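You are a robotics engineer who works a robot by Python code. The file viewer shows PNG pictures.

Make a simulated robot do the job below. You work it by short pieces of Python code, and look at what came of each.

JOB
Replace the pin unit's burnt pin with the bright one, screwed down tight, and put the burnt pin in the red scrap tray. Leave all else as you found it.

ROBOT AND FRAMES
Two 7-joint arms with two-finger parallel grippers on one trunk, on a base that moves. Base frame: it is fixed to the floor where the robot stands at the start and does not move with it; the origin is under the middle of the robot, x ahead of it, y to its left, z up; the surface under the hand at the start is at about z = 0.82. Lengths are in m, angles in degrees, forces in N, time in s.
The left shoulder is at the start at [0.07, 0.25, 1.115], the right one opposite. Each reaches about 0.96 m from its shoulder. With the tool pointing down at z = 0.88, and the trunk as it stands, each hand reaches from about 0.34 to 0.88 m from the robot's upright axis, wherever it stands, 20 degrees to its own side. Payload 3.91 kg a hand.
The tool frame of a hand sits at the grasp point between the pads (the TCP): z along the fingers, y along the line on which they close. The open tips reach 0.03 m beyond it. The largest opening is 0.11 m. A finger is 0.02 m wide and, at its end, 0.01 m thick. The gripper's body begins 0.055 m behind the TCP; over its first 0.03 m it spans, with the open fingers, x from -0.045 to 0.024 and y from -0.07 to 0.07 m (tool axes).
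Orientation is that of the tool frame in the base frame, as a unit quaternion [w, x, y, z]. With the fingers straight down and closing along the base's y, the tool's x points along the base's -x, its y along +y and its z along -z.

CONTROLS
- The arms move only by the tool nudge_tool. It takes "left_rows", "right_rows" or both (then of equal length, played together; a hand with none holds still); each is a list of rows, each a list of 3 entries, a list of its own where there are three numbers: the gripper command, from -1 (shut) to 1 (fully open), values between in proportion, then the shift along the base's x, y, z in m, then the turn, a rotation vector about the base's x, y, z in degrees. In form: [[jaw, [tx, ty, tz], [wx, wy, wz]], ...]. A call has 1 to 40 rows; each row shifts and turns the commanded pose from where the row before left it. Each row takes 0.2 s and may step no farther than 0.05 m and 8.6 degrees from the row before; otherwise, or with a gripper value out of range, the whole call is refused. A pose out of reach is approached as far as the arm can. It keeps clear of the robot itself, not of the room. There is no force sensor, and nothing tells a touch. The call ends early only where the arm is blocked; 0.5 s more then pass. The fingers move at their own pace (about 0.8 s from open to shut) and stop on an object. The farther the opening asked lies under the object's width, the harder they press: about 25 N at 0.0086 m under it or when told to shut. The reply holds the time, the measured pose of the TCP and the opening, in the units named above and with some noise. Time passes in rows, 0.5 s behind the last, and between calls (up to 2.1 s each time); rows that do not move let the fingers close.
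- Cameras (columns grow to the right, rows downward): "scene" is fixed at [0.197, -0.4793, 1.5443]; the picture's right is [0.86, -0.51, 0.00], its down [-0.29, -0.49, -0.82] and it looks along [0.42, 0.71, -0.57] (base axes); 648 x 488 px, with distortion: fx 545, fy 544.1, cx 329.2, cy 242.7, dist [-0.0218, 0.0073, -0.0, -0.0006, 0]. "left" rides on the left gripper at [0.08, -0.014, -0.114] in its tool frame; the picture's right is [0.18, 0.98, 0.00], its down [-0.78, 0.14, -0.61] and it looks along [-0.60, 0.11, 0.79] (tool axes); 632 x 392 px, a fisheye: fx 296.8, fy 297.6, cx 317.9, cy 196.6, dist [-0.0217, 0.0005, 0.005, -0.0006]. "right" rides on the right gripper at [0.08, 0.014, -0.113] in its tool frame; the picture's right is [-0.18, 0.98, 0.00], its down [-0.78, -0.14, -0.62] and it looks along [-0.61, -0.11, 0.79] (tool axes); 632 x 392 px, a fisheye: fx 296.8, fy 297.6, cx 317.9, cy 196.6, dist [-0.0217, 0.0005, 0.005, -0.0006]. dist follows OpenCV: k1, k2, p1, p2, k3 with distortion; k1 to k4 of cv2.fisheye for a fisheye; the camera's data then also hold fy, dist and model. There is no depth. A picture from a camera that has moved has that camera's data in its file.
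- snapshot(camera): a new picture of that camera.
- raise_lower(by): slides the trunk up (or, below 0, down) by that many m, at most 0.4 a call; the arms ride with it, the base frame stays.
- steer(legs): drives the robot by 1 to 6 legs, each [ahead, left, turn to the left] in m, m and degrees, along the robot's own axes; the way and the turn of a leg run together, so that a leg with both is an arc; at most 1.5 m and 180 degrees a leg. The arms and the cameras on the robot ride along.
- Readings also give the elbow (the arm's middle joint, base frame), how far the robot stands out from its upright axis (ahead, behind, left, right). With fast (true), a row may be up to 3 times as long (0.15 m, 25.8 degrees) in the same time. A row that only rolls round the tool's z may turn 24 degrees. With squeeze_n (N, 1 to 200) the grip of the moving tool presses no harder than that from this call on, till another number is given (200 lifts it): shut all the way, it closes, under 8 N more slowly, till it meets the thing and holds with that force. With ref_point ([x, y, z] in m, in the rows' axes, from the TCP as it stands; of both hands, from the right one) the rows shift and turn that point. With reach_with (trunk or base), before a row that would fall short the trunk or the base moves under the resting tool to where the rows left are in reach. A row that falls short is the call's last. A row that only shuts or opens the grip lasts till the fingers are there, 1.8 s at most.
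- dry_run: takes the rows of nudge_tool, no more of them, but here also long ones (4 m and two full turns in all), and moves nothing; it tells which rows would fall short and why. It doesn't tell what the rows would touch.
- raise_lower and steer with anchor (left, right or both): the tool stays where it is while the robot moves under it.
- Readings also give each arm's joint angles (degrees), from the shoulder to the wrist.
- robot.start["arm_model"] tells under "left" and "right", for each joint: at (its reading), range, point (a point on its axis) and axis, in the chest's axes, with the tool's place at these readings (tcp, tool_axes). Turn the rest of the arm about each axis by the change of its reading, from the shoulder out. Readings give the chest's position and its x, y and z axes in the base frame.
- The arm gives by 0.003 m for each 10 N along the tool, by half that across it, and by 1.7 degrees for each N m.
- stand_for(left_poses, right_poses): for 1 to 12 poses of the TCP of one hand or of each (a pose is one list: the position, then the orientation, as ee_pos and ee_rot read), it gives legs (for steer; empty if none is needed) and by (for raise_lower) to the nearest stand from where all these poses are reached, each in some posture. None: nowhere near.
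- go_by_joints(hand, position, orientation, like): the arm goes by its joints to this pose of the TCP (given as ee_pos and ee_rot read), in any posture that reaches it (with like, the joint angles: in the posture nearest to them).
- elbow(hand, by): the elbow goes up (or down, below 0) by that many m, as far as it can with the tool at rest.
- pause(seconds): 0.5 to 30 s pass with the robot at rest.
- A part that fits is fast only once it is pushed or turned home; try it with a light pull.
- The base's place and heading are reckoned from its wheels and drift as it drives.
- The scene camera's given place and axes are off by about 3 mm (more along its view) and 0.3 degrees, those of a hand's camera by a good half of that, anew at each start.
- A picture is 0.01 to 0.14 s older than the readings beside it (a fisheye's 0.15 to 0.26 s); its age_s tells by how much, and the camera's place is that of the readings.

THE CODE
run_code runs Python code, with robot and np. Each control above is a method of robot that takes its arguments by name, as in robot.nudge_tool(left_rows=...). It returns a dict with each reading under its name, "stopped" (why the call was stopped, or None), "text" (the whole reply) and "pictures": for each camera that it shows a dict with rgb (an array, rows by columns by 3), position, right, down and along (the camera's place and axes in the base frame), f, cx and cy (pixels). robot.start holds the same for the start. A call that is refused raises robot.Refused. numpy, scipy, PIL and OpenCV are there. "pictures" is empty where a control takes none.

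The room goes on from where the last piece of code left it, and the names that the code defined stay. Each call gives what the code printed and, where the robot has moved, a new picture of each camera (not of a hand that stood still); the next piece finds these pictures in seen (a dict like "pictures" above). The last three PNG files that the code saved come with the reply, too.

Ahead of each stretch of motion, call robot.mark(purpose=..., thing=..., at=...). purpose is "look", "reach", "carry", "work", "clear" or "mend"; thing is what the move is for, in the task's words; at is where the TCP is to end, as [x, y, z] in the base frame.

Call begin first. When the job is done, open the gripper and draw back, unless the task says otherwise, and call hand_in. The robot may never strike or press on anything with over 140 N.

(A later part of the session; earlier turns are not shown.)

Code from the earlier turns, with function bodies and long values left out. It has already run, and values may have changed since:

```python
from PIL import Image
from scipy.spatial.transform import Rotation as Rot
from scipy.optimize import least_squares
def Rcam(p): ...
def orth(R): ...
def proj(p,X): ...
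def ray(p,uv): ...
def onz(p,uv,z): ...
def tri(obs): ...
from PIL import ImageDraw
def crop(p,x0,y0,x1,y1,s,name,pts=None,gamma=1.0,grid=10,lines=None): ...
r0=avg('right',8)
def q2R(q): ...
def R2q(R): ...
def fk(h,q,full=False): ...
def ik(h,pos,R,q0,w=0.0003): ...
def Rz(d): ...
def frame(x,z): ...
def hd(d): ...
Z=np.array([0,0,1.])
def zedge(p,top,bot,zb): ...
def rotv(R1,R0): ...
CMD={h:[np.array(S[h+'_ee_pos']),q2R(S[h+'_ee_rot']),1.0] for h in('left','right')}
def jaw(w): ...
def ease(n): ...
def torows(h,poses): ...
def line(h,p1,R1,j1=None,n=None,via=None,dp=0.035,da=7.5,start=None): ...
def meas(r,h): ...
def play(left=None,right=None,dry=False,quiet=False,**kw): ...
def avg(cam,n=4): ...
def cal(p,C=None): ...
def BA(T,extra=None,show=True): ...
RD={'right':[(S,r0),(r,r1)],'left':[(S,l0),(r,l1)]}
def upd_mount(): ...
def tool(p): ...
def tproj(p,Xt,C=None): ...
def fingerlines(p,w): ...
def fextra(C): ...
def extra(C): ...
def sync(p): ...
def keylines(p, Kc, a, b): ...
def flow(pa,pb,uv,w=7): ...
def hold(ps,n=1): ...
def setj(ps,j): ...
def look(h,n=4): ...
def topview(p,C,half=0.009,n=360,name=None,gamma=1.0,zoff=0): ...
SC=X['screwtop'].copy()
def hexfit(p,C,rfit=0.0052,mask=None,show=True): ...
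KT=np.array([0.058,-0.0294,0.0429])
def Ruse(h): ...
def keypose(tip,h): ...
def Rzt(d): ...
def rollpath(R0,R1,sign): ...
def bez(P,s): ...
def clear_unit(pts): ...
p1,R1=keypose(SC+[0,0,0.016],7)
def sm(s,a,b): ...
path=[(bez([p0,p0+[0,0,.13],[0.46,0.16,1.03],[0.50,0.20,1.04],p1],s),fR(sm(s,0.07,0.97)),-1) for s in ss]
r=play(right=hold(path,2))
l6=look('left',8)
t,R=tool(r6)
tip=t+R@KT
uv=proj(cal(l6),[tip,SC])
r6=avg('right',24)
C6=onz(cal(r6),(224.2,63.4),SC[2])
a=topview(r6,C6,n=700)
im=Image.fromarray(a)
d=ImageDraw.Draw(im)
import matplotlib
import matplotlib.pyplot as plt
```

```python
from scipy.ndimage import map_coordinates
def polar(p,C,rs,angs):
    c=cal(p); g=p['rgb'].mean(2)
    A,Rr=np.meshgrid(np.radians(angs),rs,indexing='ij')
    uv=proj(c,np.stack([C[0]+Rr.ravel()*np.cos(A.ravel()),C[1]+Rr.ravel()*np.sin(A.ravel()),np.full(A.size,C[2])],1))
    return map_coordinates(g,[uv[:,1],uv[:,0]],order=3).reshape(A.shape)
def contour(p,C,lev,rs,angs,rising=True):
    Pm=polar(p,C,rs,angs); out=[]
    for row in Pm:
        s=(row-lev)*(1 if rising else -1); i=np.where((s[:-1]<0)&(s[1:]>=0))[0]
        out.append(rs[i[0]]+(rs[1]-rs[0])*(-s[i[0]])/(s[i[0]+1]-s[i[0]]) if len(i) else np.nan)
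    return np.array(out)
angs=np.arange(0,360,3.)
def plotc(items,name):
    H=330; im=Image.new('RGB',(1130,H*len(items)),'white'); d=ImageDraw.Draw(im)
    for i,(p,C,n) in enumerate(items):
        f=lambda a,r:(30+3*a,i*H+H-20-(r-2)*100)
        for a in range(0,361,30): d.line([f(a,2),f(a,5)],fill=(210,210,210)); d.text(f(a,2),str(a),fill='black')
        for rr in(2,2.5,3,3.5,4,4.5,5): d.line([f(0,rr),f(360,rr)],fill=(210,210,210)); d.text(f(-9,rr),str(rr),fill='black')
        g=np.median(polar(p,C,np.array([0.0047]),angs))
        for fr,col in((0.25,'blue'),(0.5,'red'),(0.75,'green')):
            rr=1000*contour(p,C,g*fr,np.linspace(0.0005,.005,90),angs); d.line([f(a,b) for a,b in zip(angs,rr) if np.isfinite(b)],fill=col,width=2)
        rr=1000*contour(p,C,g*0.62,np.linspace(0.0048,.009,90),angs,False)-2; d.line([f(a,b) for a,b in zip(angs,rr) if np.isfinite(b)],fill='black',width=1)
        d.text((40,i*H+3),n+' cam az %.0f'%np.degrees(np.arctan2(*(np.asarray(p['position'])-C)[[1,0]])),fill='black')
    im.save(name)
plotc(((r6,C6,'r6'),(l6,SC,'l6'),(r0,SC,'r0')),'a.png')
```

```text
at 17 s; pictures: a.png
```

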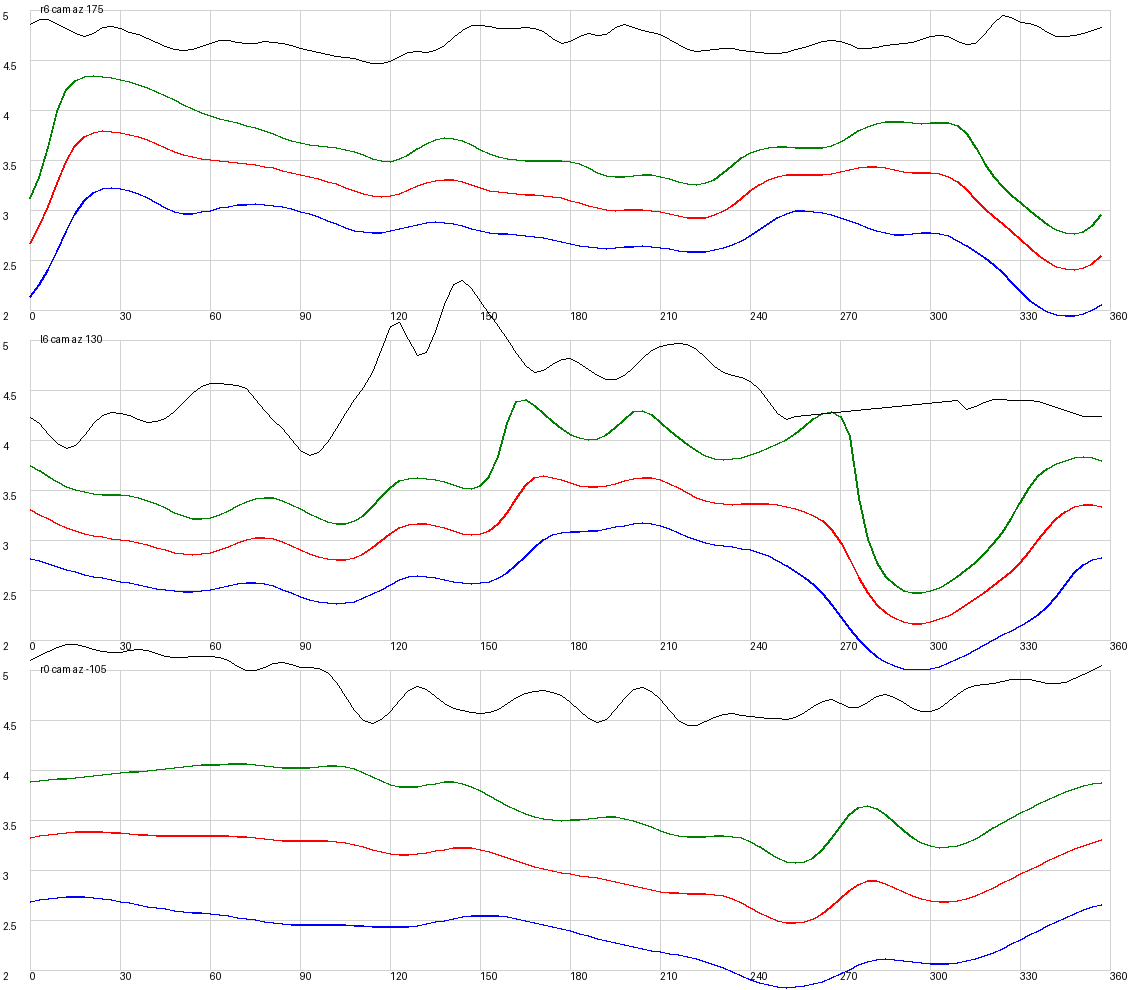

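```python
def edges(p,uv,nrm,w=2.5,minc=12,gam=1.0):
    # offset along nrm (px) of the strongest edge; colour aware
    s=np.linspace(-w-1,w+1,int((w+1)*8)+1); U=uv[:,None,:]+s[None,:,None]*nrm[:,None,:]
    prof=np.stack([map_coordinates(p['rgb'][...,k],[U[...,1],U[...,0]],order=3,mode='nearest') for k in range(3)],-1)
    g=np.linalg.norm(np.gradient(prof,s,axis=1),axis=2); off=np.full(len(uv),np.nan)
    for i in range(len(uv)):
        gi=g[i]*(np.abs(s)<=w); k=gi.argmax()
        if gi[k]<minc: continue
        m=(np.abs(s-s[k])<=1.3); ww=np.maximum(g[i][m]-0.3*g[i][k],0); off[i]=(ww*s[m]).sum()/ww.sum()
    return off
def fitcurves(views,model,x0,prior=None,iters=(3,2,1.5),show=None,minc=12):
    # model(x,view index,cam) -> list of 3D polylines
    x=np.array(x0,float); cams=[cal(p) for p in views]
    def P2(x,i):
        return [proj(cams[i],L) for L in model(x,i,cams[i])]
    for w in iters:
        data=[]
        for i,p in enumerate(views):
            Ls=P2(x,i); uv=np.vstack(Ls); tg=np.vstack([np.gradient(L,axis=0) for L in Ls]); n=np.stack([-tg[:,1],tg[:,0]],1); n/=np.linalg.norm(n,axis=1)[:,None]
            o=edges(p,uv,n,w,minc); ok=np.isfinite(o)&(uv[:,1]>1)&(uv[:,0]>1); data.append((uv+n*np.nan_to_num(o)[:,None],n,ok))
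        def f(x):
            res=[(((np.vstack(P2(x,i))-q)*n).sum(1))[ok]/0.25 for i,(q,n,ok) in enumerate(data)]
            if prior: res.append(prior(x))
            return np.concatenate(res)
        s=least_squares(f,x,loss='soft_l1',x_scale=0.001); x=s.x
    rms=np.sqrt(np.mean(s.fun**2))*.25
    if show:
        ims=[]
        for i,p in enumerate(views):
            Ls=P2(x,i); a=np.vstack(Ls); x0_,y0_=(a.min(0)-8).astype(int); x1_,y1_=(a.max(0)+8).astype(int); sc=int(min(16,640/max(x1_-x0_,y1_-y0_)))
            ims.append(crop(p,x0_,y0_,x1_,y1_,sc,None,gamma=0.7,lines=Ls,grid=10))
        W=sum(a.width for a in ims); im=Image.new('RGB',(W,max(a.height for a in ims))); o=0
        for a in ims: im.paste(a,(o,0)); o+=a.width
        im.save(show)
    return x,rms
def circ(C,r,a0=0,a1=360,n=36,ax=Z):
    ax=np.asarray(ax,float)/np.linalg.norm(ax); e1=np.array([1.,0,0]); e1-=ax*(e1@ax); e1/=np.linalg.norm(e1); e2=np.cross(ax,e1)
    a=np.radians(np.linspace(a0,a1,n)); return np.asarray(C)+r*(np.outer(np.cos(a),e1)+np.outer(np.sin(a),e2))
def azim(c,C): d=np.asarray(c['position'])-C; return np.degrees(np.arctan2(d[1],d[0]))
def cylsil(c,A,ax,r,s0,s1,n=12):
    ax=np.asarray(ax,float)/np.linalg.norm(ax); d=np.asarray(c['position'])-A; d-=ax*(d@ax); D=np.linalg.norm(d); d/=D; e=np.cross(ax,d)
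    s=np.linspace(s0,s1,n)[:,None]; k=r/D
    return [A+ax*s+r*(k*d+sg*np.sqrt(1-k*k)*e) for sg in(1,-1)]
def fithead(views,C0,show=None,arcs=None):
    m=lambda x,i,c:[circ(x[:3],x[3],*(arcs[i] if arcs else (0,350)))]
    pr=(lambda x:np.r_[(x[:3]-C0)/0.005,(x[3]-0.0065)/0.0003]) if len(views)>1 else (lambda x:np.r_[(x[2]-C0[2])/0.00001,(x[3]-0.0065)/0.0003])
    return fitcurves(views,m,np.r_[C0,0.0065],pr,iters=(3,2,1.5,1.5),show=show)
def fitkey(views,tip0,show=None,s0=0.002,cap=True):
    def m(x,i,c):
        ax=np.array([x[3]*10,x[4]*10,1.]); L=cylsil(c,x[:3],ax,x[5+i],s0,0.019)
        if cap: a=azim(c,x[:3]); L.append(circ(x[:3],x[7],a-55,a+55,12,ax))
        return L
    return fitcurves(views,m,np.r_[tip0,0,0,.003,.003,.0028],lambda x:np.r_[(x[7]-.0028)/0.0002,(x[5:7]-.003)/.0005,(x[:3]-tip0)/.005,x[3:5]/0.02],iters=(3,2,1.5,1.5),show=show)
hx,e=fithead([r6,l6],(SC+C6)/2,'a.png'); print('head',hx*1000,e)
kx,e=fitkey([r6,l6],tip,'b.png'); print('key',kx*1000,e,'tilt deg',np.degrees(kx[3:5]*10))
print('tip-head mm',(kx[:3]-hx[:3])*1000)
```

```text
head [549.2826 304.8366 940.6462   6.7265] 0.8301801520144568
key [548.9842 306.1082 956.6079  -0.2946  -0.6881   3.2055   3.2405   1.302 ] 0.47835720018713007 tilt deg [-0.1688 -0.3943]
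tip-head mm [-0.2984  1.2717 15.9617]
at 17 s; pictures: a.png, b.png
```

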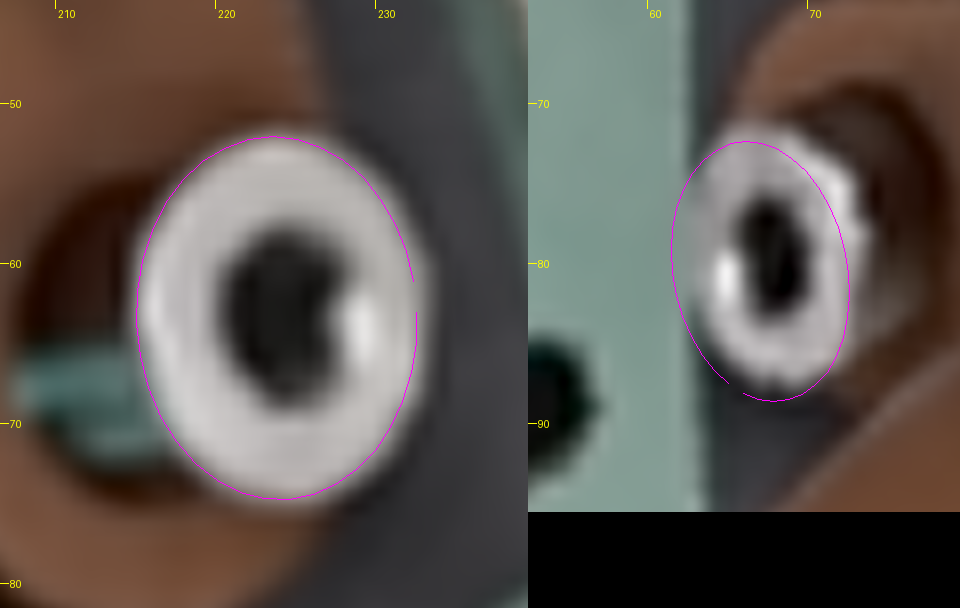

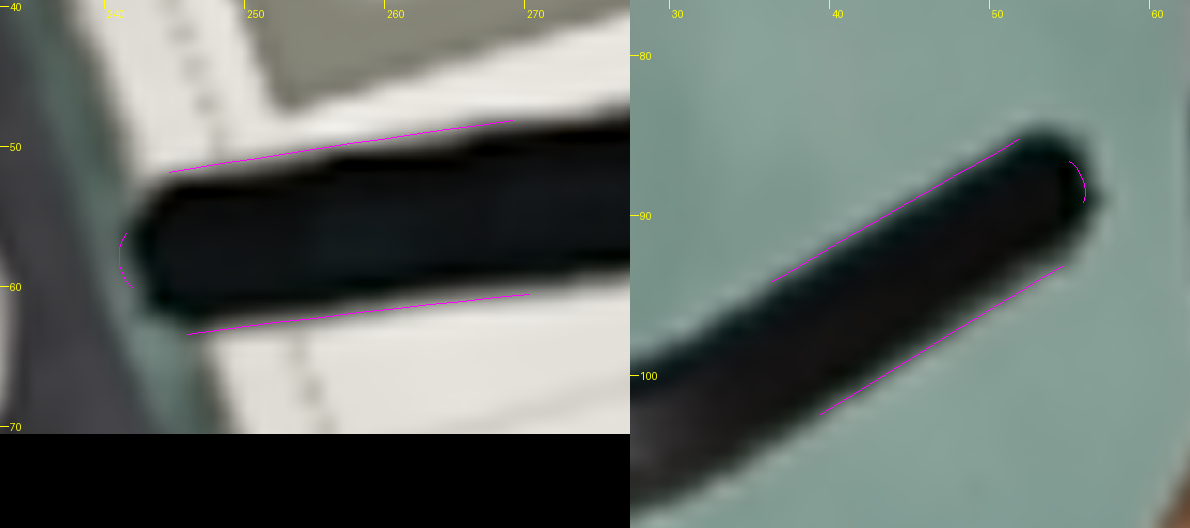

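```python
_cal=cal
def cal(p,C=None):
    q=_cal(p,C)
    if 'shift' in p: q['cx']=q['cx']+p['shift'][0]; q['cy']=q['cy']+p['shift'][1]
    return q
def pin_view(p,C,guess=None,arc=None,show=None):
    p.pop('shift',None)
    C0=C if guess is None else onz(cal(p),guess,C[2])
    x,e=fithead([p],C0,show,arcs=[arc] if arc else None)
    p['shift']=proj(cal(p),x[:3])[0]-proj(cal(p),C)[0]; print(p['cam'],'shift',p['shift'],'r',round(x[3]*1000,2),'rms',round(e,2))
def fitkey(views,tip0,show=None,s0=0.002,cap=True,tilt=0.02):
    def m(x,i,c):
        ax=np.array([x[3]*10,x[4]*10,1.]); L=cylsil(c,x[:3],ax,x[5+i],s0,0.019)
        if cap: a=azim(c,x[:3]); L.append(circ(x[:3],.0027,a-45,a+45,12,ax))
        return L
    return fitcurves(views,m,np.r_[tip0,0,0,.003,.003],lambda x:np.r_[(x[5:7]-.0032)/.0005,(x[:3]-tip0)/.005,x[3:5]/tilt],iters=(3,2,1.5,1.5),show=show)
SC=np.array([0.5483,0.3053,0.9415])
pin_view(r6,SC,(224.2,63.4)); pin_view(l6,SC,(67.8,79.6),show='a.png')
kx,e=fitkey([r6,l6],tip+[0,0,.001],'b.png'); print('key',kx*1000,e,'tilt deg',np.degrees(kx[3:5]*10))
print('tip-head mm',(kx[:3]-SC)*1000)
t,R=tool(r6); print('KT',R.T@(kx[:3]-t))
```

```text
right shift [0.7676 0.6048] r 6.7 rms 0.15
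left shift [ 1.1254 -0.5669] r 6.52 rms 0.6
key [548.2684 306.4437 958.7733   1.9544  -0.416    3.2073   3.2148] 0.13176405799406757 tilt deg [ 1.1198 -0.2384]
tip-head mm [-0.0316  1.1437 17.2733]
KT [ 0.0583 -0.0287  0.0422]
at 17 s; pictures: a.png, b.png
```

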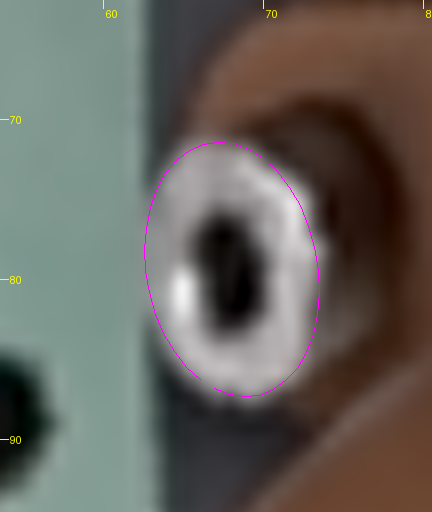

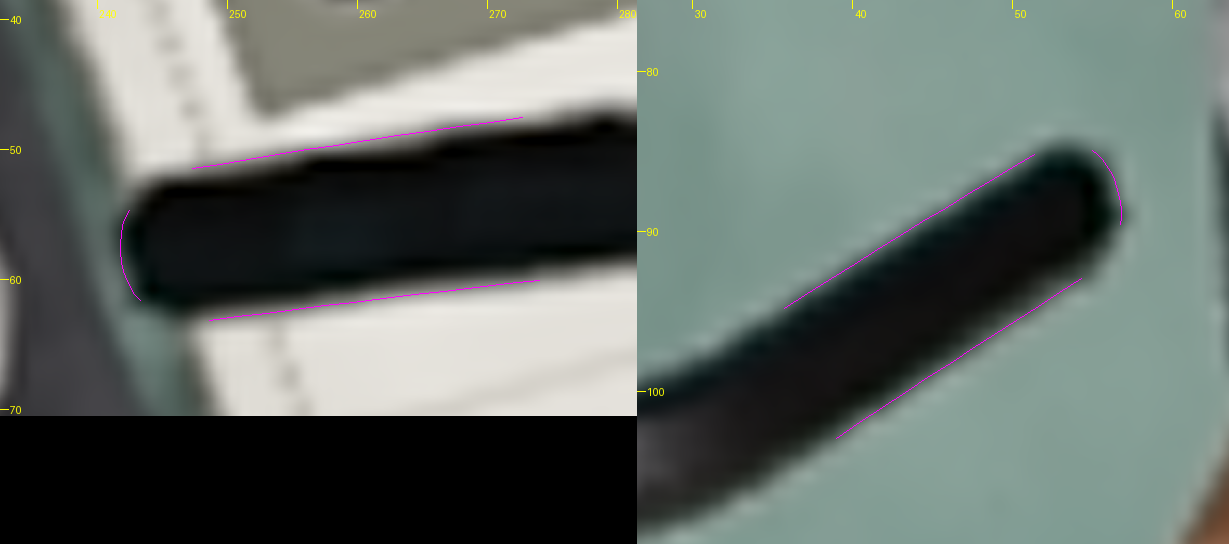

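```python
KT=R.T@(kx[:3]-t)
def heading(R): return (np.degrees(np.arctan2(R[1,0],R[0,0]))-90+180)%360-180
def pivot_path(h,ref,tipT,R1,n,j=None,eased=True):
    p0,R0,j0=CMD[h]; a0=p0+R0@ref; rv=rotv(R1,R0); out=[]
    for s in (ease(n) if eased else np.arange(1,n+1)/n):
        Rs=Rot.from_rotvec(rv*s).as_matrix()@R0; out.append((a0+(np.asarray(tipT)-a0)*s-Rs@ref,Rs,j0 if j is None else j))
    return out
def keymeas(show=True,n=8,arcR=None,arcL=None,repin=True):
    global rk,lk,kx
    rk=look('right',n); lk=look('left',n); t,R=tool(rk); tip=t+R@KT
    pin_view(rk,SC,arc=arcR); lk['shift']=l6['shift']+proj(_cal(l6),SC)[0]-proj(_cal(l6),SC)[0]
    print('left moved',(tool(lk)[0]-tool(l6)[0])*1000, np.round(np.array(flow(l6,lk,(110,62),12))-(110,62),2),proj(_cal(lk),SC)[0]-proj(_cal(l6),SC)[0])
    kx,e=fitkey([rk,lk],tip,'b.png' if show else None)
    print('by pose',(tip-SC)*1000,'seen',(kx[:3]-SC)*1000,'tilt',np.degrees(kx[3:5]*10),'rms',round(e,2),'heading',round(heading(R),1),'KT',R.T@(kx[:3]-t))
sync(r6)
path=pivot_path('right',KT,SC+[0,0,.007],Ruse(45),8)
robot.mark(purpose='reach',thing='screw, with the hex key',at=[float(a) for a in path[-1][0]-[0,0,.011]])
r=play(right=hold(path,2))
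keymeas(n=16); r7=rk; l7=lk
plotc(((rk,SC,'r7'),),'a.png'); topview(rk,SC,n=600,name='c.png')
```

```text
sync right [ 0.79 -0.05  0.55] [-0.34 -0.21  0.1 ]
right t 19.2 pos [0.5757 0.2475 0.9955] err mm [ 1.8 -0.9  1.1] deg [-0.14  0.15 -0.32] w 0.0052 q [94.7, 1.0, -97.6, 97.0, -144.4, 52.1, -14.1]
right shift [-0.2202 -0.5146] r 6.58 rms 0.32
left moved [ 0.0068  0.0831 -0.0024] [0.01 0.06] [-0.0279 -0.0742]
by pose [ 1.0704 -0.6354  7.4936] seen [ 1.1601 -1.3859  8.1252] tilt [0.8257 0.2155] rms 0.17 heading 44.7 KT [ 0.0577 -0.0284  0.0414]
at 19 s; pictures: scene, right, b.png, a.png, c.png
```

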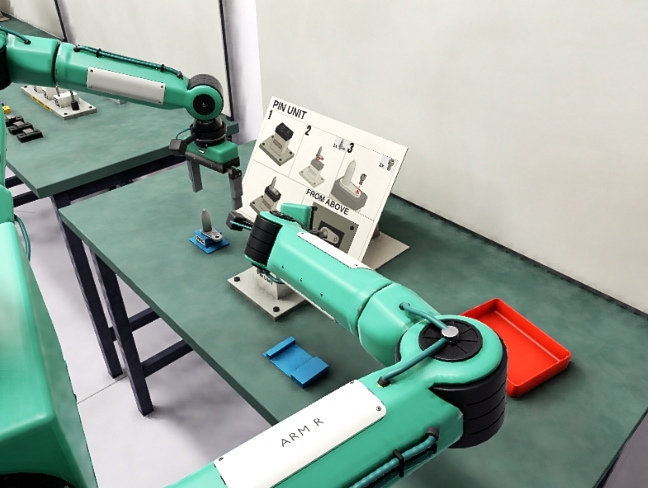

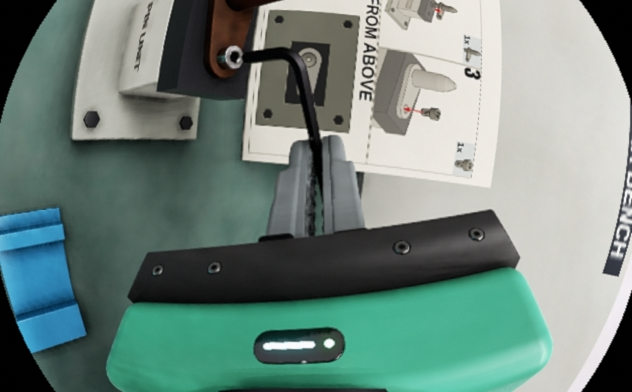

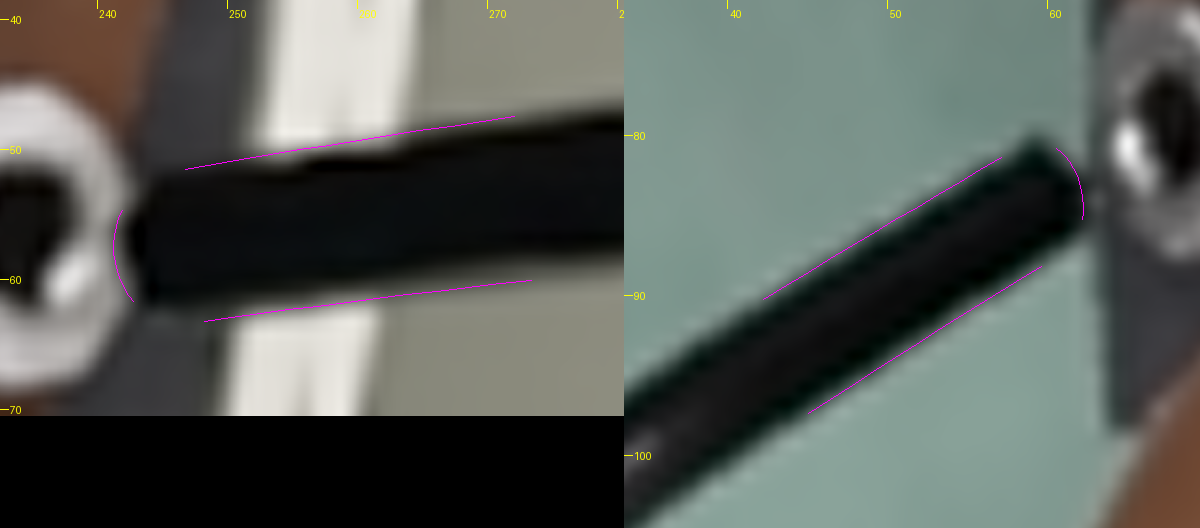

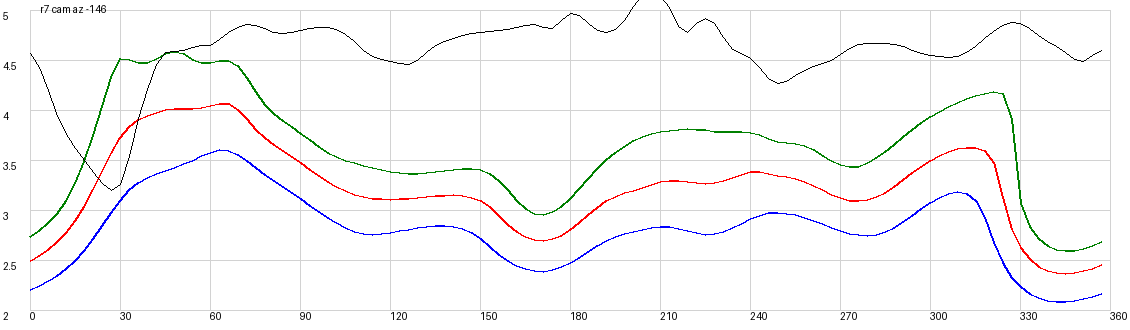

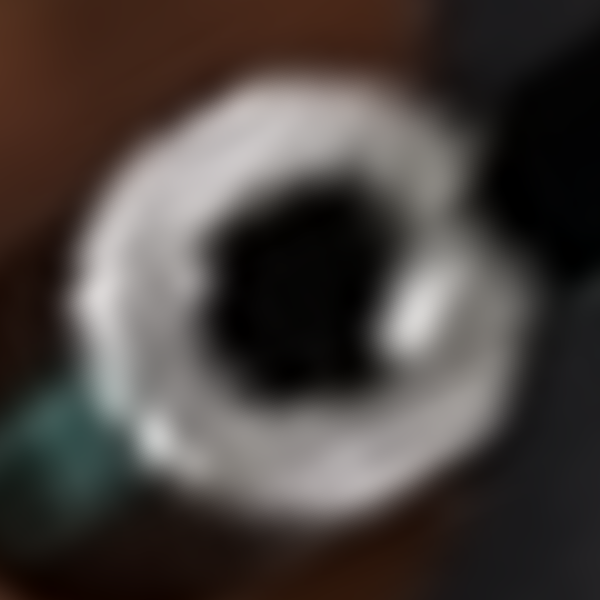

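```python
def overlay(rk,lk,tip,name='a.png',C=None,ax=Z):
    C=SC if C is None else C
    ims=[]
    for p,s,W in((rk,14,25),(lk,18,19)):
        c=cal(p); uv=proj(c,C+[0,0,.004])[0].astype(int)
        L=[proj(c,circ(C,.0065)),proj(c,circ(C,.00346,15,375,7)),proj(c,[C,C+[0,0,.02]])]
        im=crop(p,uv[0]-W,uv[1]-W,uv[0]+W,uv[1]+W,s,None,gamma=0.6,lines=L)
        d=ImageDraw.Draw(im); f=lambda a:[((x-uv[0]+W+.5)*s-.5,(y-uv[1]+W+.5)*s-.5) for x,y in a]
        for l in cylsil(c,tip,ax,.0032,0,.02)+[circ(tip,.003)]: d.line(f(proj(c,l)),fill=(0,255,0))
        ims.append(im)
    im=Image.new('RGB',(1400,700)); im.paste(ims[0],(0,0)); im.paste(ims[1],(705,0)); im.save(name)
overlay(r7,l7,kx[:3])
```

```text
at 19 s; pictures: a.png
```

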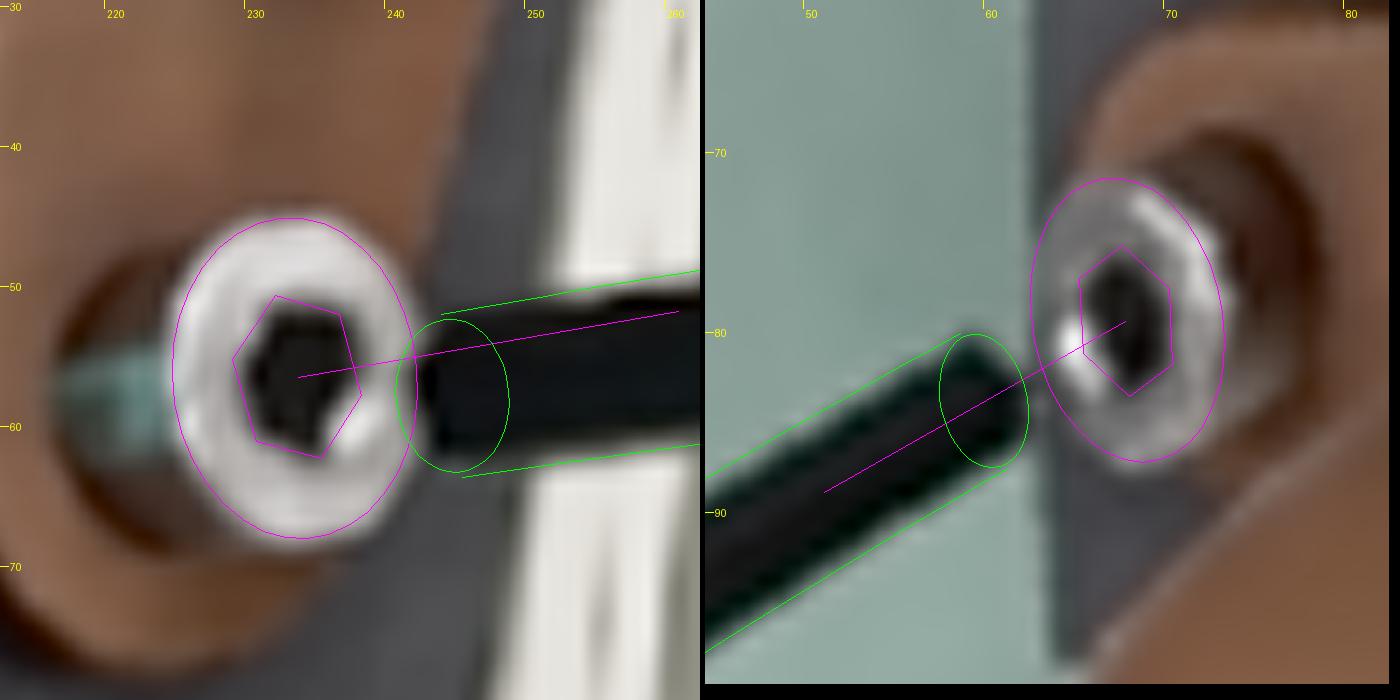

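```python
t,R=tool(r7); KT=R.T@(kx[:3]-t)
def rel(h,d,n=2,j=None,holdn=2,rot=None,ref=None):
    p0,R0,j0=CMD[h]; ref=np.zeros(3) if ref is None else ref
    R1=R0 if rot is None else Rot.from_rotvec(np.radians(rot)).as_matrix()@R0
    return hold(pivot_path(h,ref,p0+R0@ref+np.asarray(d,float),R1,n,j,eased=n>4),holdn)
def keymeas(n=8,sh=None):
    global rk,lk,kx
    rk=look('right',n); lk=look('left',n); t,R=tool(rk); tip=t+R@KT
    a=azim(rk,SC); pin_view(rk,SC,arc=(a-115,a+115)); lk['shift']=l6['shift']
    if sh is not None: rk['shift']=sh
    def m(x,i,c): return cylsil(c,np.array([x[0],x[1],tip[2]]),[x[2]*10,x[3]*10,1],x[4+i],0.009,0.02)
    kx,e=fitcurves([rk,lk],m,np.r_[tip[:2],.001,0,.0032,.0032],lambda x:np.r_[(x[4:6]-.0032)/.0003,(x[2:4]-[.0012,.0003])/.0003],iters=(2,1.5,1.5))
    kx=np.r_[kx[:2],tip[2],kx[2:]]
    print('by pose',(tip-SC)*1000,'seen',(kx[:3]-SC)*1000,'tilt',np.degrees(kx[3:5]*10),'rms',round(e,2),'heading',round(heading(R),1))
    overlay(rk,lk,tip)
    return tip
r=play(right=rel('right',[-0.0012,0.0014,-0.006],3))
tip=keymeas()
```

```text
right t 20.3 pos [0.574  0.2493 0.9897] err mm [ 1.3 -0.5  1.3] deg [-0.14  0.15 -0.32] w 0.0052 q [94.0, 0.7, -97.9, 96.8, -145.3, 52.3, -13.7]
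right shift [-1.643   0.7378] r 6.55 rms 0.34
by pose [-0.4381  0.0675  1.5405] seen [-0.121   0.9239  1.5405] tilt [0.6783 0.2198] rms 0.12 heading 44.6
at 20 s; pictures: scene, right, a.png
```

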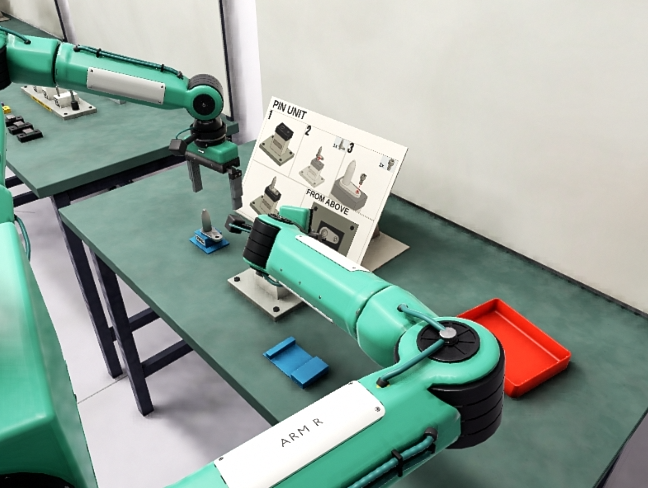

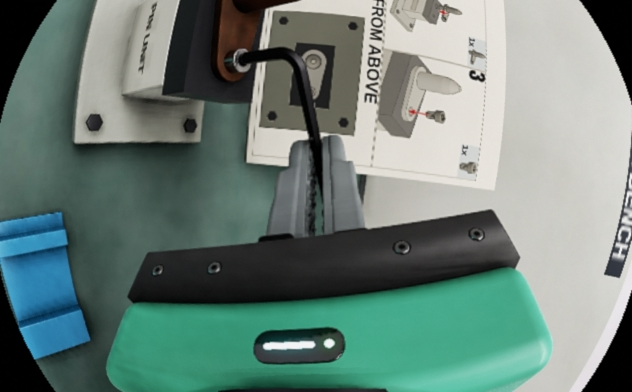

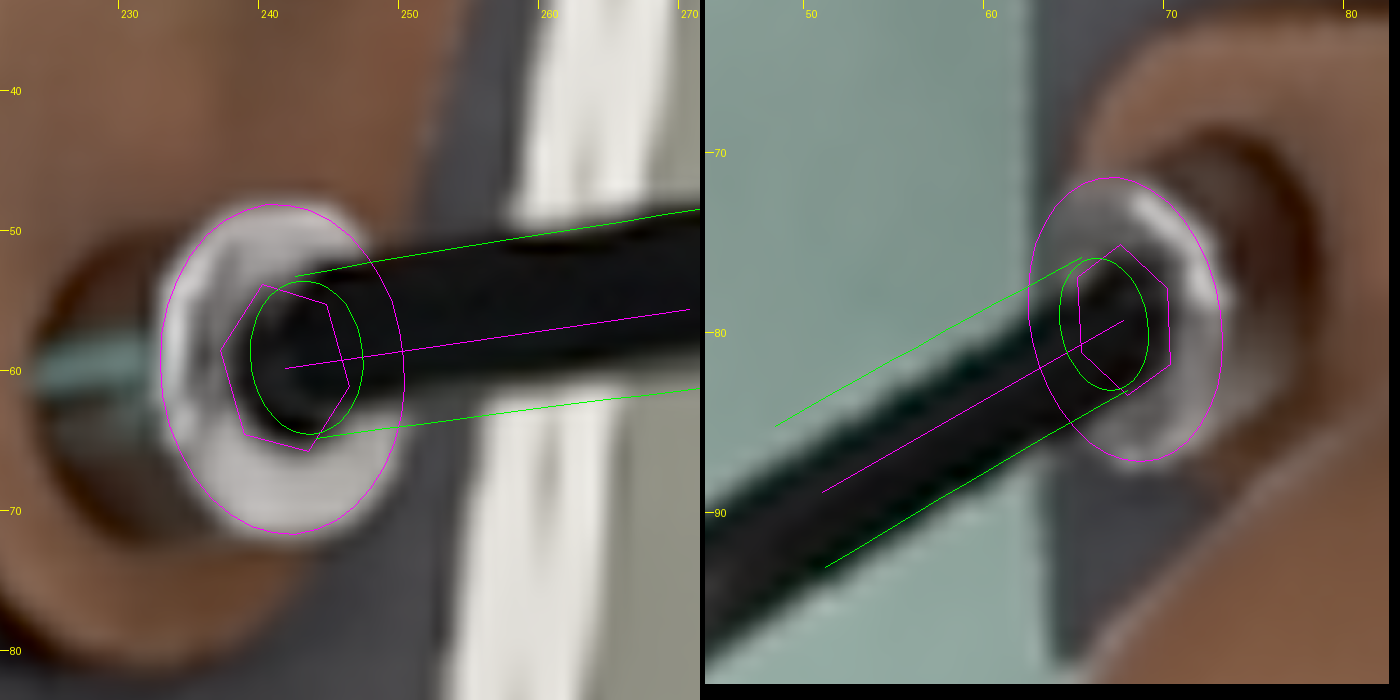

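```python
r=play(right=rel('right',[0.0001,-0.0007,-0.0012],1))
tip=keymeas()
```

```text
right t 21.0 pos [0.575  0.2491 0.9885] err mm [2.2 0.  1.3] deg [-0.14  0.15 -0.32] w 0.0052 q [93.9, 0.8, -97.9, 96.9, -145.5, 52.3, -13.6]
right shift [2.8888 0.2998] r 6.7 rms 0.18
by pose [1.4044 0.3514 1.4222] seen [-0.093   0.1032  1.4222] tilt [0.7157 0.1455] rms 0.11 heading 44.6
at 21 s; pictures: scene, a.png
```

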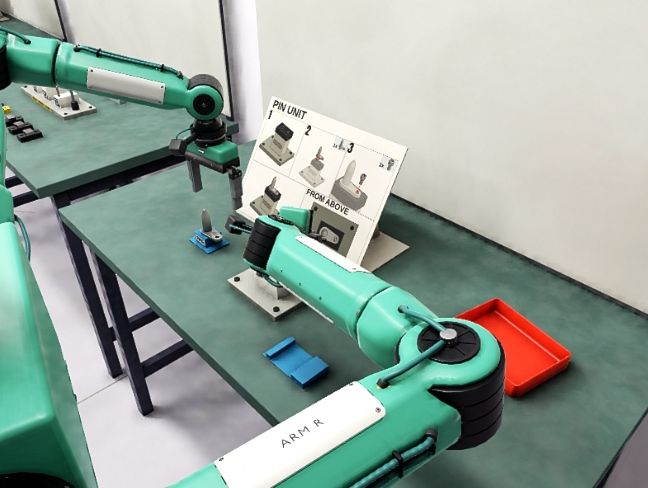

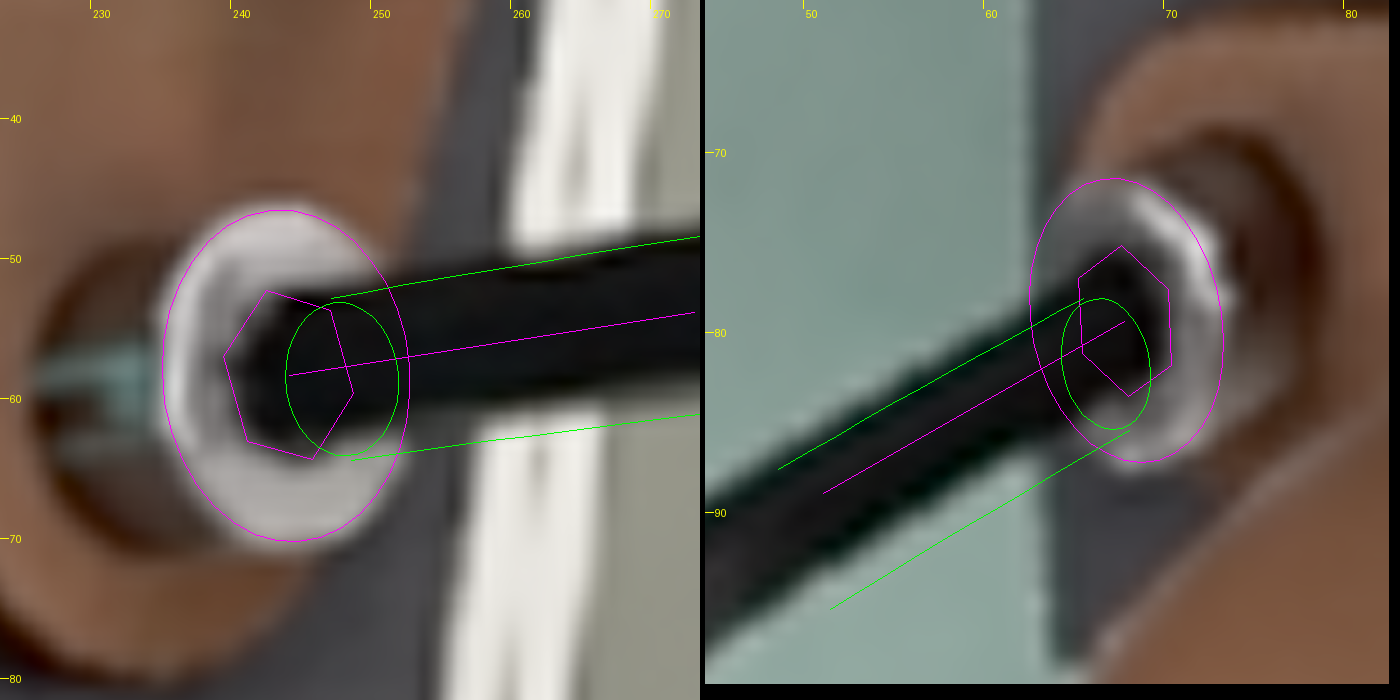

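```python
r8,l8=rk,lk
r=play(right=rel('right',[0,0,-0.003],2))
def keychk(ra,la):
    global rk,lk
    rk=look('right',6); lk=look('left',6)
    f=lambda a,b,uv,w:np.round(np.array(flow(a,b,uv,w))-uv,2)
    print('R: key bend',f(ra,rk,(292,56),9),'head',f(ra,rk,(236,60),9),' L: key bend',f(la,lk,(30,97),9),'unit',f(la,lk,(110,62),12))
    a=crop(rk,215,25,325,105,8,None,gamma=.6); b=crop(lk,10,55,90,115,10,None,gamma=.6)
    im=Image.new('RGB',(1690,640)); im.paste(a,(0,0)); im.paste(b,(885,0)); im.save('a.png')
c=cal(r8); print('px per mm down: R head',proj(c,SC+[0,0,.001])[0]-proj(c,SC)[0],'L bend',proj(cal(l8),SC+[0,0,.029])[0]-proj(cal(l8),SC+[0,0,.03])[0])
keychk(r8,l8)
```

```text
right t 22.0 pos [0.5756 0.2483 0.9845] err mm [ 2.8 -0.8  0.3] deg [ 0.24  0.14 -0.09] w 0.0052 q [93.4, 0.9, -98.0, 96.8, -146.1, 51.7, -13.6]
px per mm down: R head [ 1.3229 -0.2264] L bend [ 0.9121 -0.5575]
R: key bend [0.83 0.02] head [ 2.59 -1.15]  L: key bend [ 1.01 -0.36] unit [0.03 0.02]
at 22 s; pictures: scene, right, a.png
```

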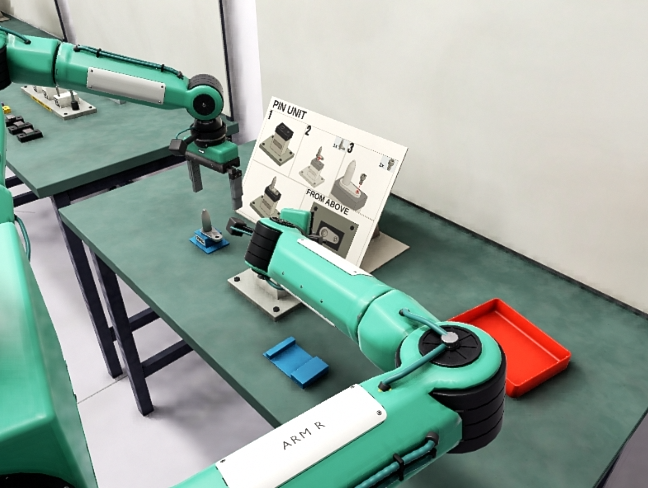

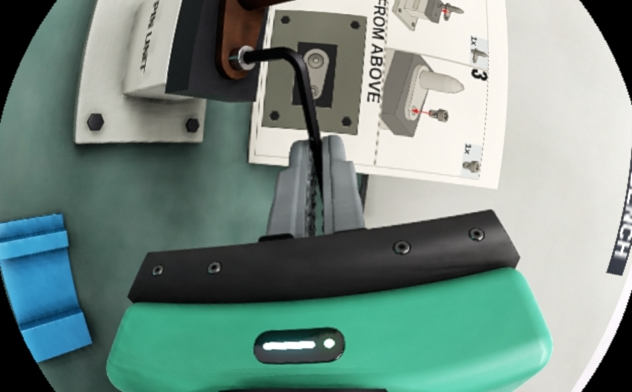

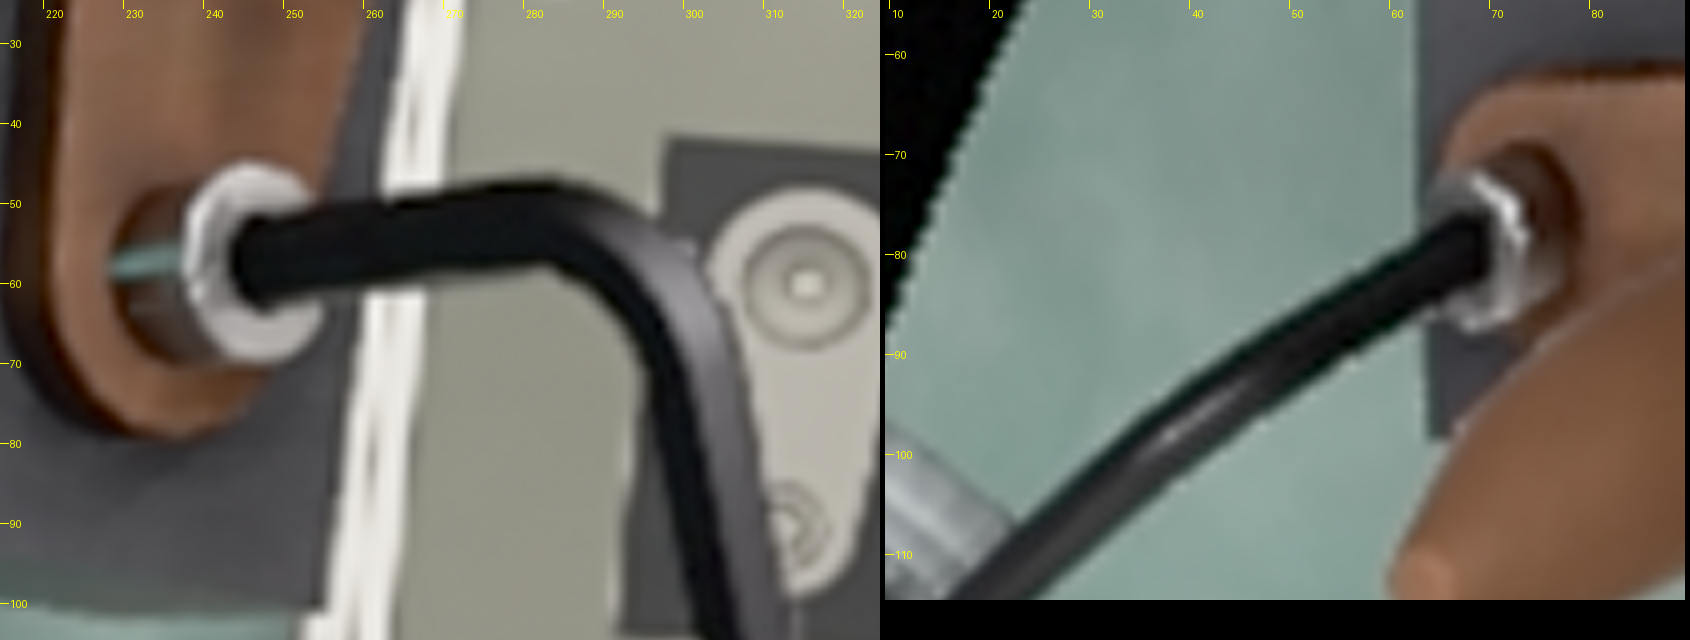

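```python
r9,l9=rk,lk
robot.mark(purpose='work',thing='screw, with the hex key',at=[float(a) for a in CMD['right'][0]])
r=play(right=rel('right',[0,0,0],3,rot=[0,0,5],ref=KT))
keychk(r8,l8)
```

```text
right t 23.0 pos [0.5785 0.2515 0.9848] err mm [ 0.9 -0.   0.6] deg [-0.01  0.07 -0.36] w 0.0052 q [94.0, 1.8, -98.6, 95.7, -143.2, 45.8, -18.3]
R: key bend [0.97 0.61] head [ 3.87 -1.38]  L: key bend [ 5.05 -3.52] unit [-0.08 -0.06]
at 23 s; pictures: scene, right, a.png
```

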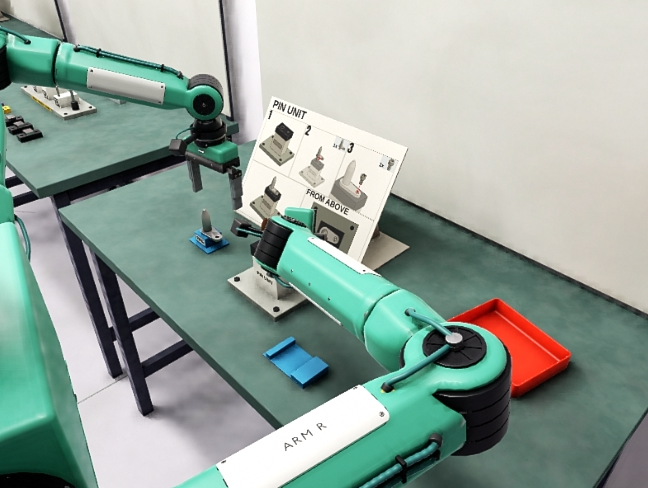

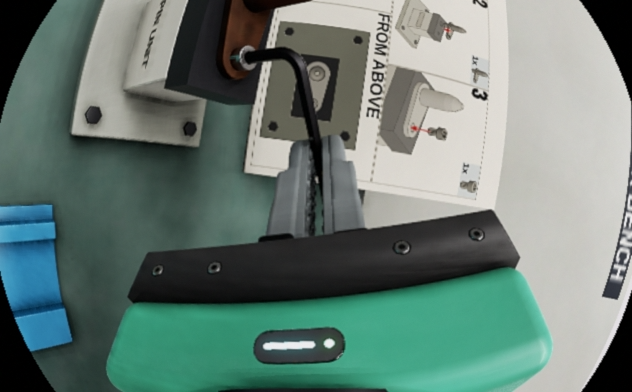

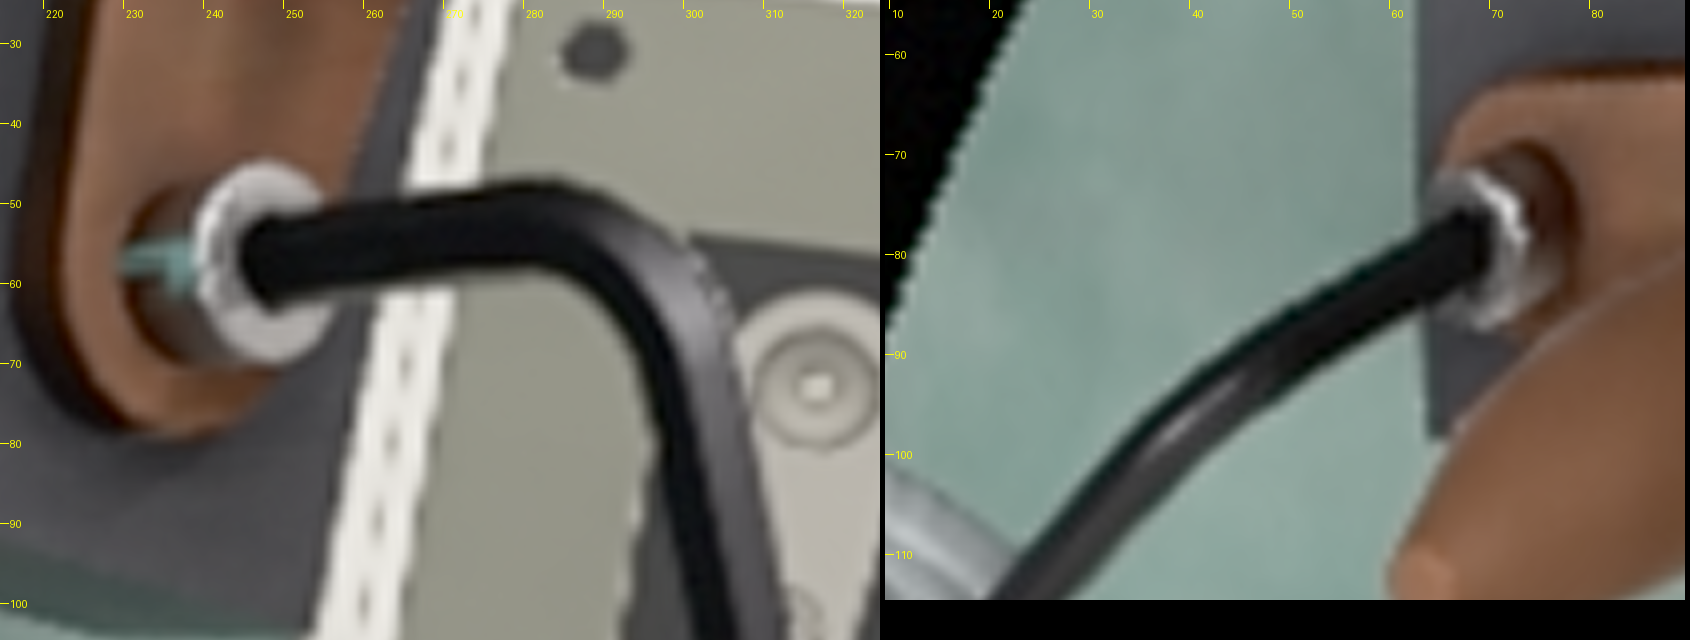

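```python
r10,l10=rk,lk
r=play(right=rel('right',[0,0,-0.0025],2))
keychk(r10,l10)
def keyedge(p):
    # where the key's bend and long arm lie in the hand picture
    uv=np.array([[270,48.],[270,59.5],[293,51],[304,64],[294,68],[308.5,80],[297,80]]); n=np.array([[0,1],[0,1],[-.6,.8],[1,0],[1,0],[1,0],[1,0]],float)
    return np.round(edges(p,uv,n,3,5),2)
for p in(r7,r8,r9,r10,rk): print(keyedge(p))
```

```text
right t 23.9 pos [0.5782 0.2515 0.9827] err mm [ 0.6 -0.   1. ] deg [-0.01  0.07 -0.36] w 0.0052 q [93.7, 1.8, -98.6, 95.6, -143.5, 45.8, -18.2]
R: key bend [0.15 0.11] head [ 3.36 -0.13]  L: key bend [ 2.99 -1.67] unit [0.18 0.08]
[-0.16  0.96  0.86  1.54 -1.49  0.47 -1.04]
[-0.15  1.03 -0.82 -0.4  -1.37  0.62 -0.92]
[-0.23  0.97 -1.24  2.29 -0.79  1.18 -3.28]
[-0.13  1.11 -0.76  2.65 -1.38  0.43 -0.73]
[-0.11  1.17 -0.79  2.47 -1.3   0.37 -0.9 ]
at 24 s; pictures: scene, a.png
```

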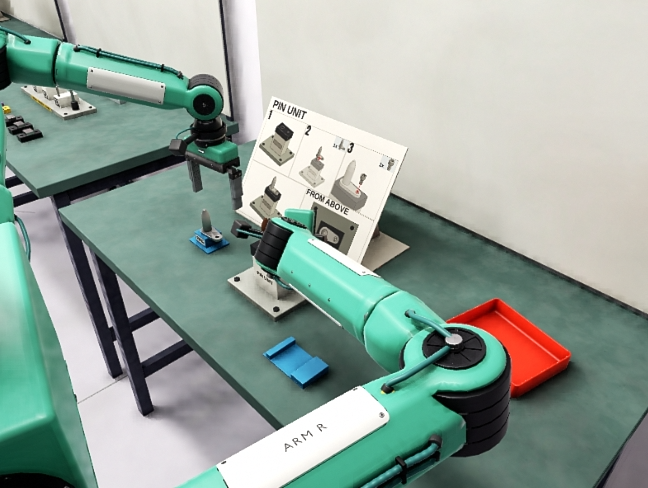

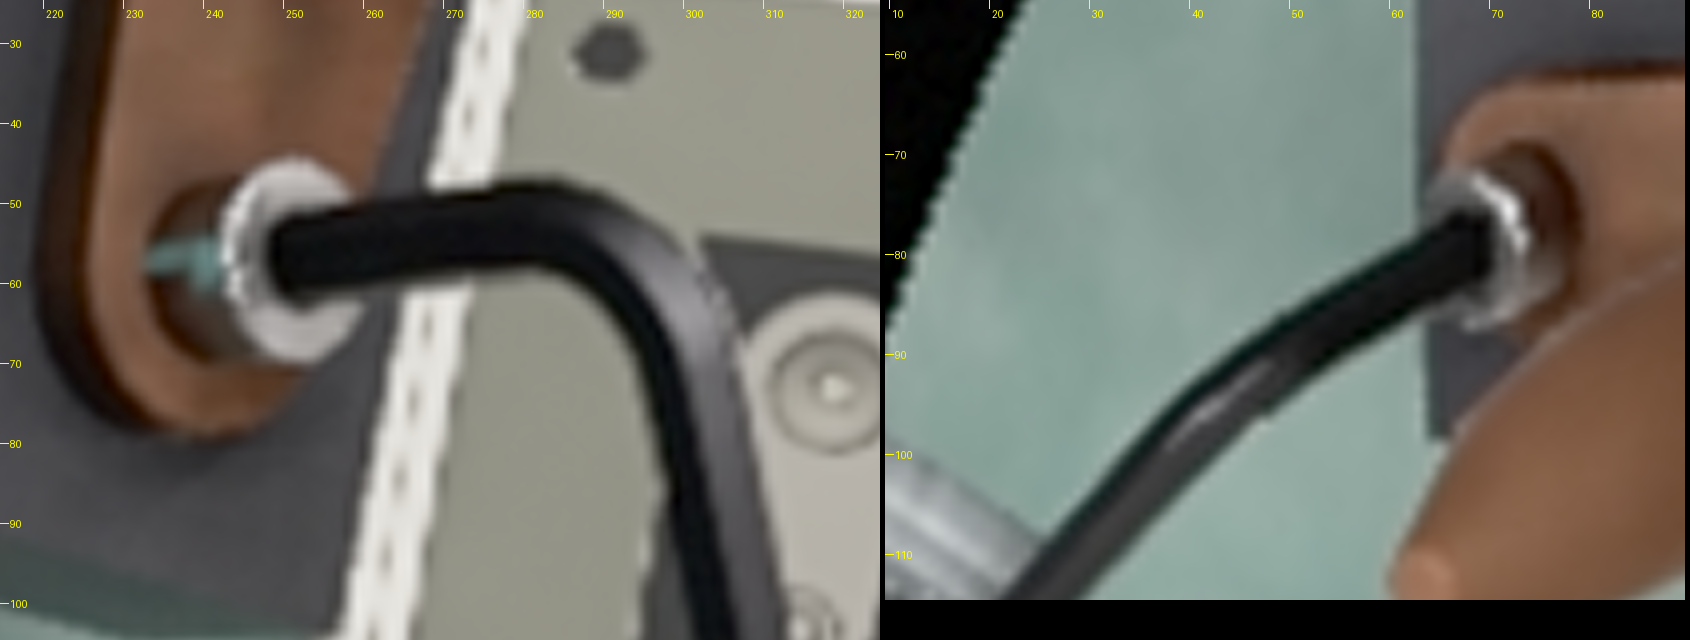

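```python
r11,l11=rk,lk
KEYIN=[a.copy() if hasattr(a,'copy') else a for a in CMD['right']]
path=rel('right',[0,0,-0.0006],1,holdn=0)
st=CMD['right']; CMD['right']=list(path[-1]); path+=rel('right',[0,0,0],8,rot=[0,0,20],ref=KT); CMD['right']=st
robot.mark(purpose='work',thing='screw, with the hex key',at=[float(a) for a in path[-1][0]])
r=play(right=path)
keychk(r11,l11); print(keyedge(rk))
```

```text
right t 26.2 pos [0.5952 0.2641 0.9826] err mm [ 1.1 -1.   1.5] deg [ 0.43  0.32 -0.26] w 0.0052 q [102.9, 0.9, -110.5, 86.8, -116.9, 14.7, -43.3]
R: key bend [1.34 0.47] head [ 0.7  -1.28]  L: key bend [ 0.69 11.63] unit [-0.15  0.05]
[-0.33 -0.71 -1.3   2.07 -0.29  0.85 -0.78]
at 26 s; pictures: scene, right, a.png
```

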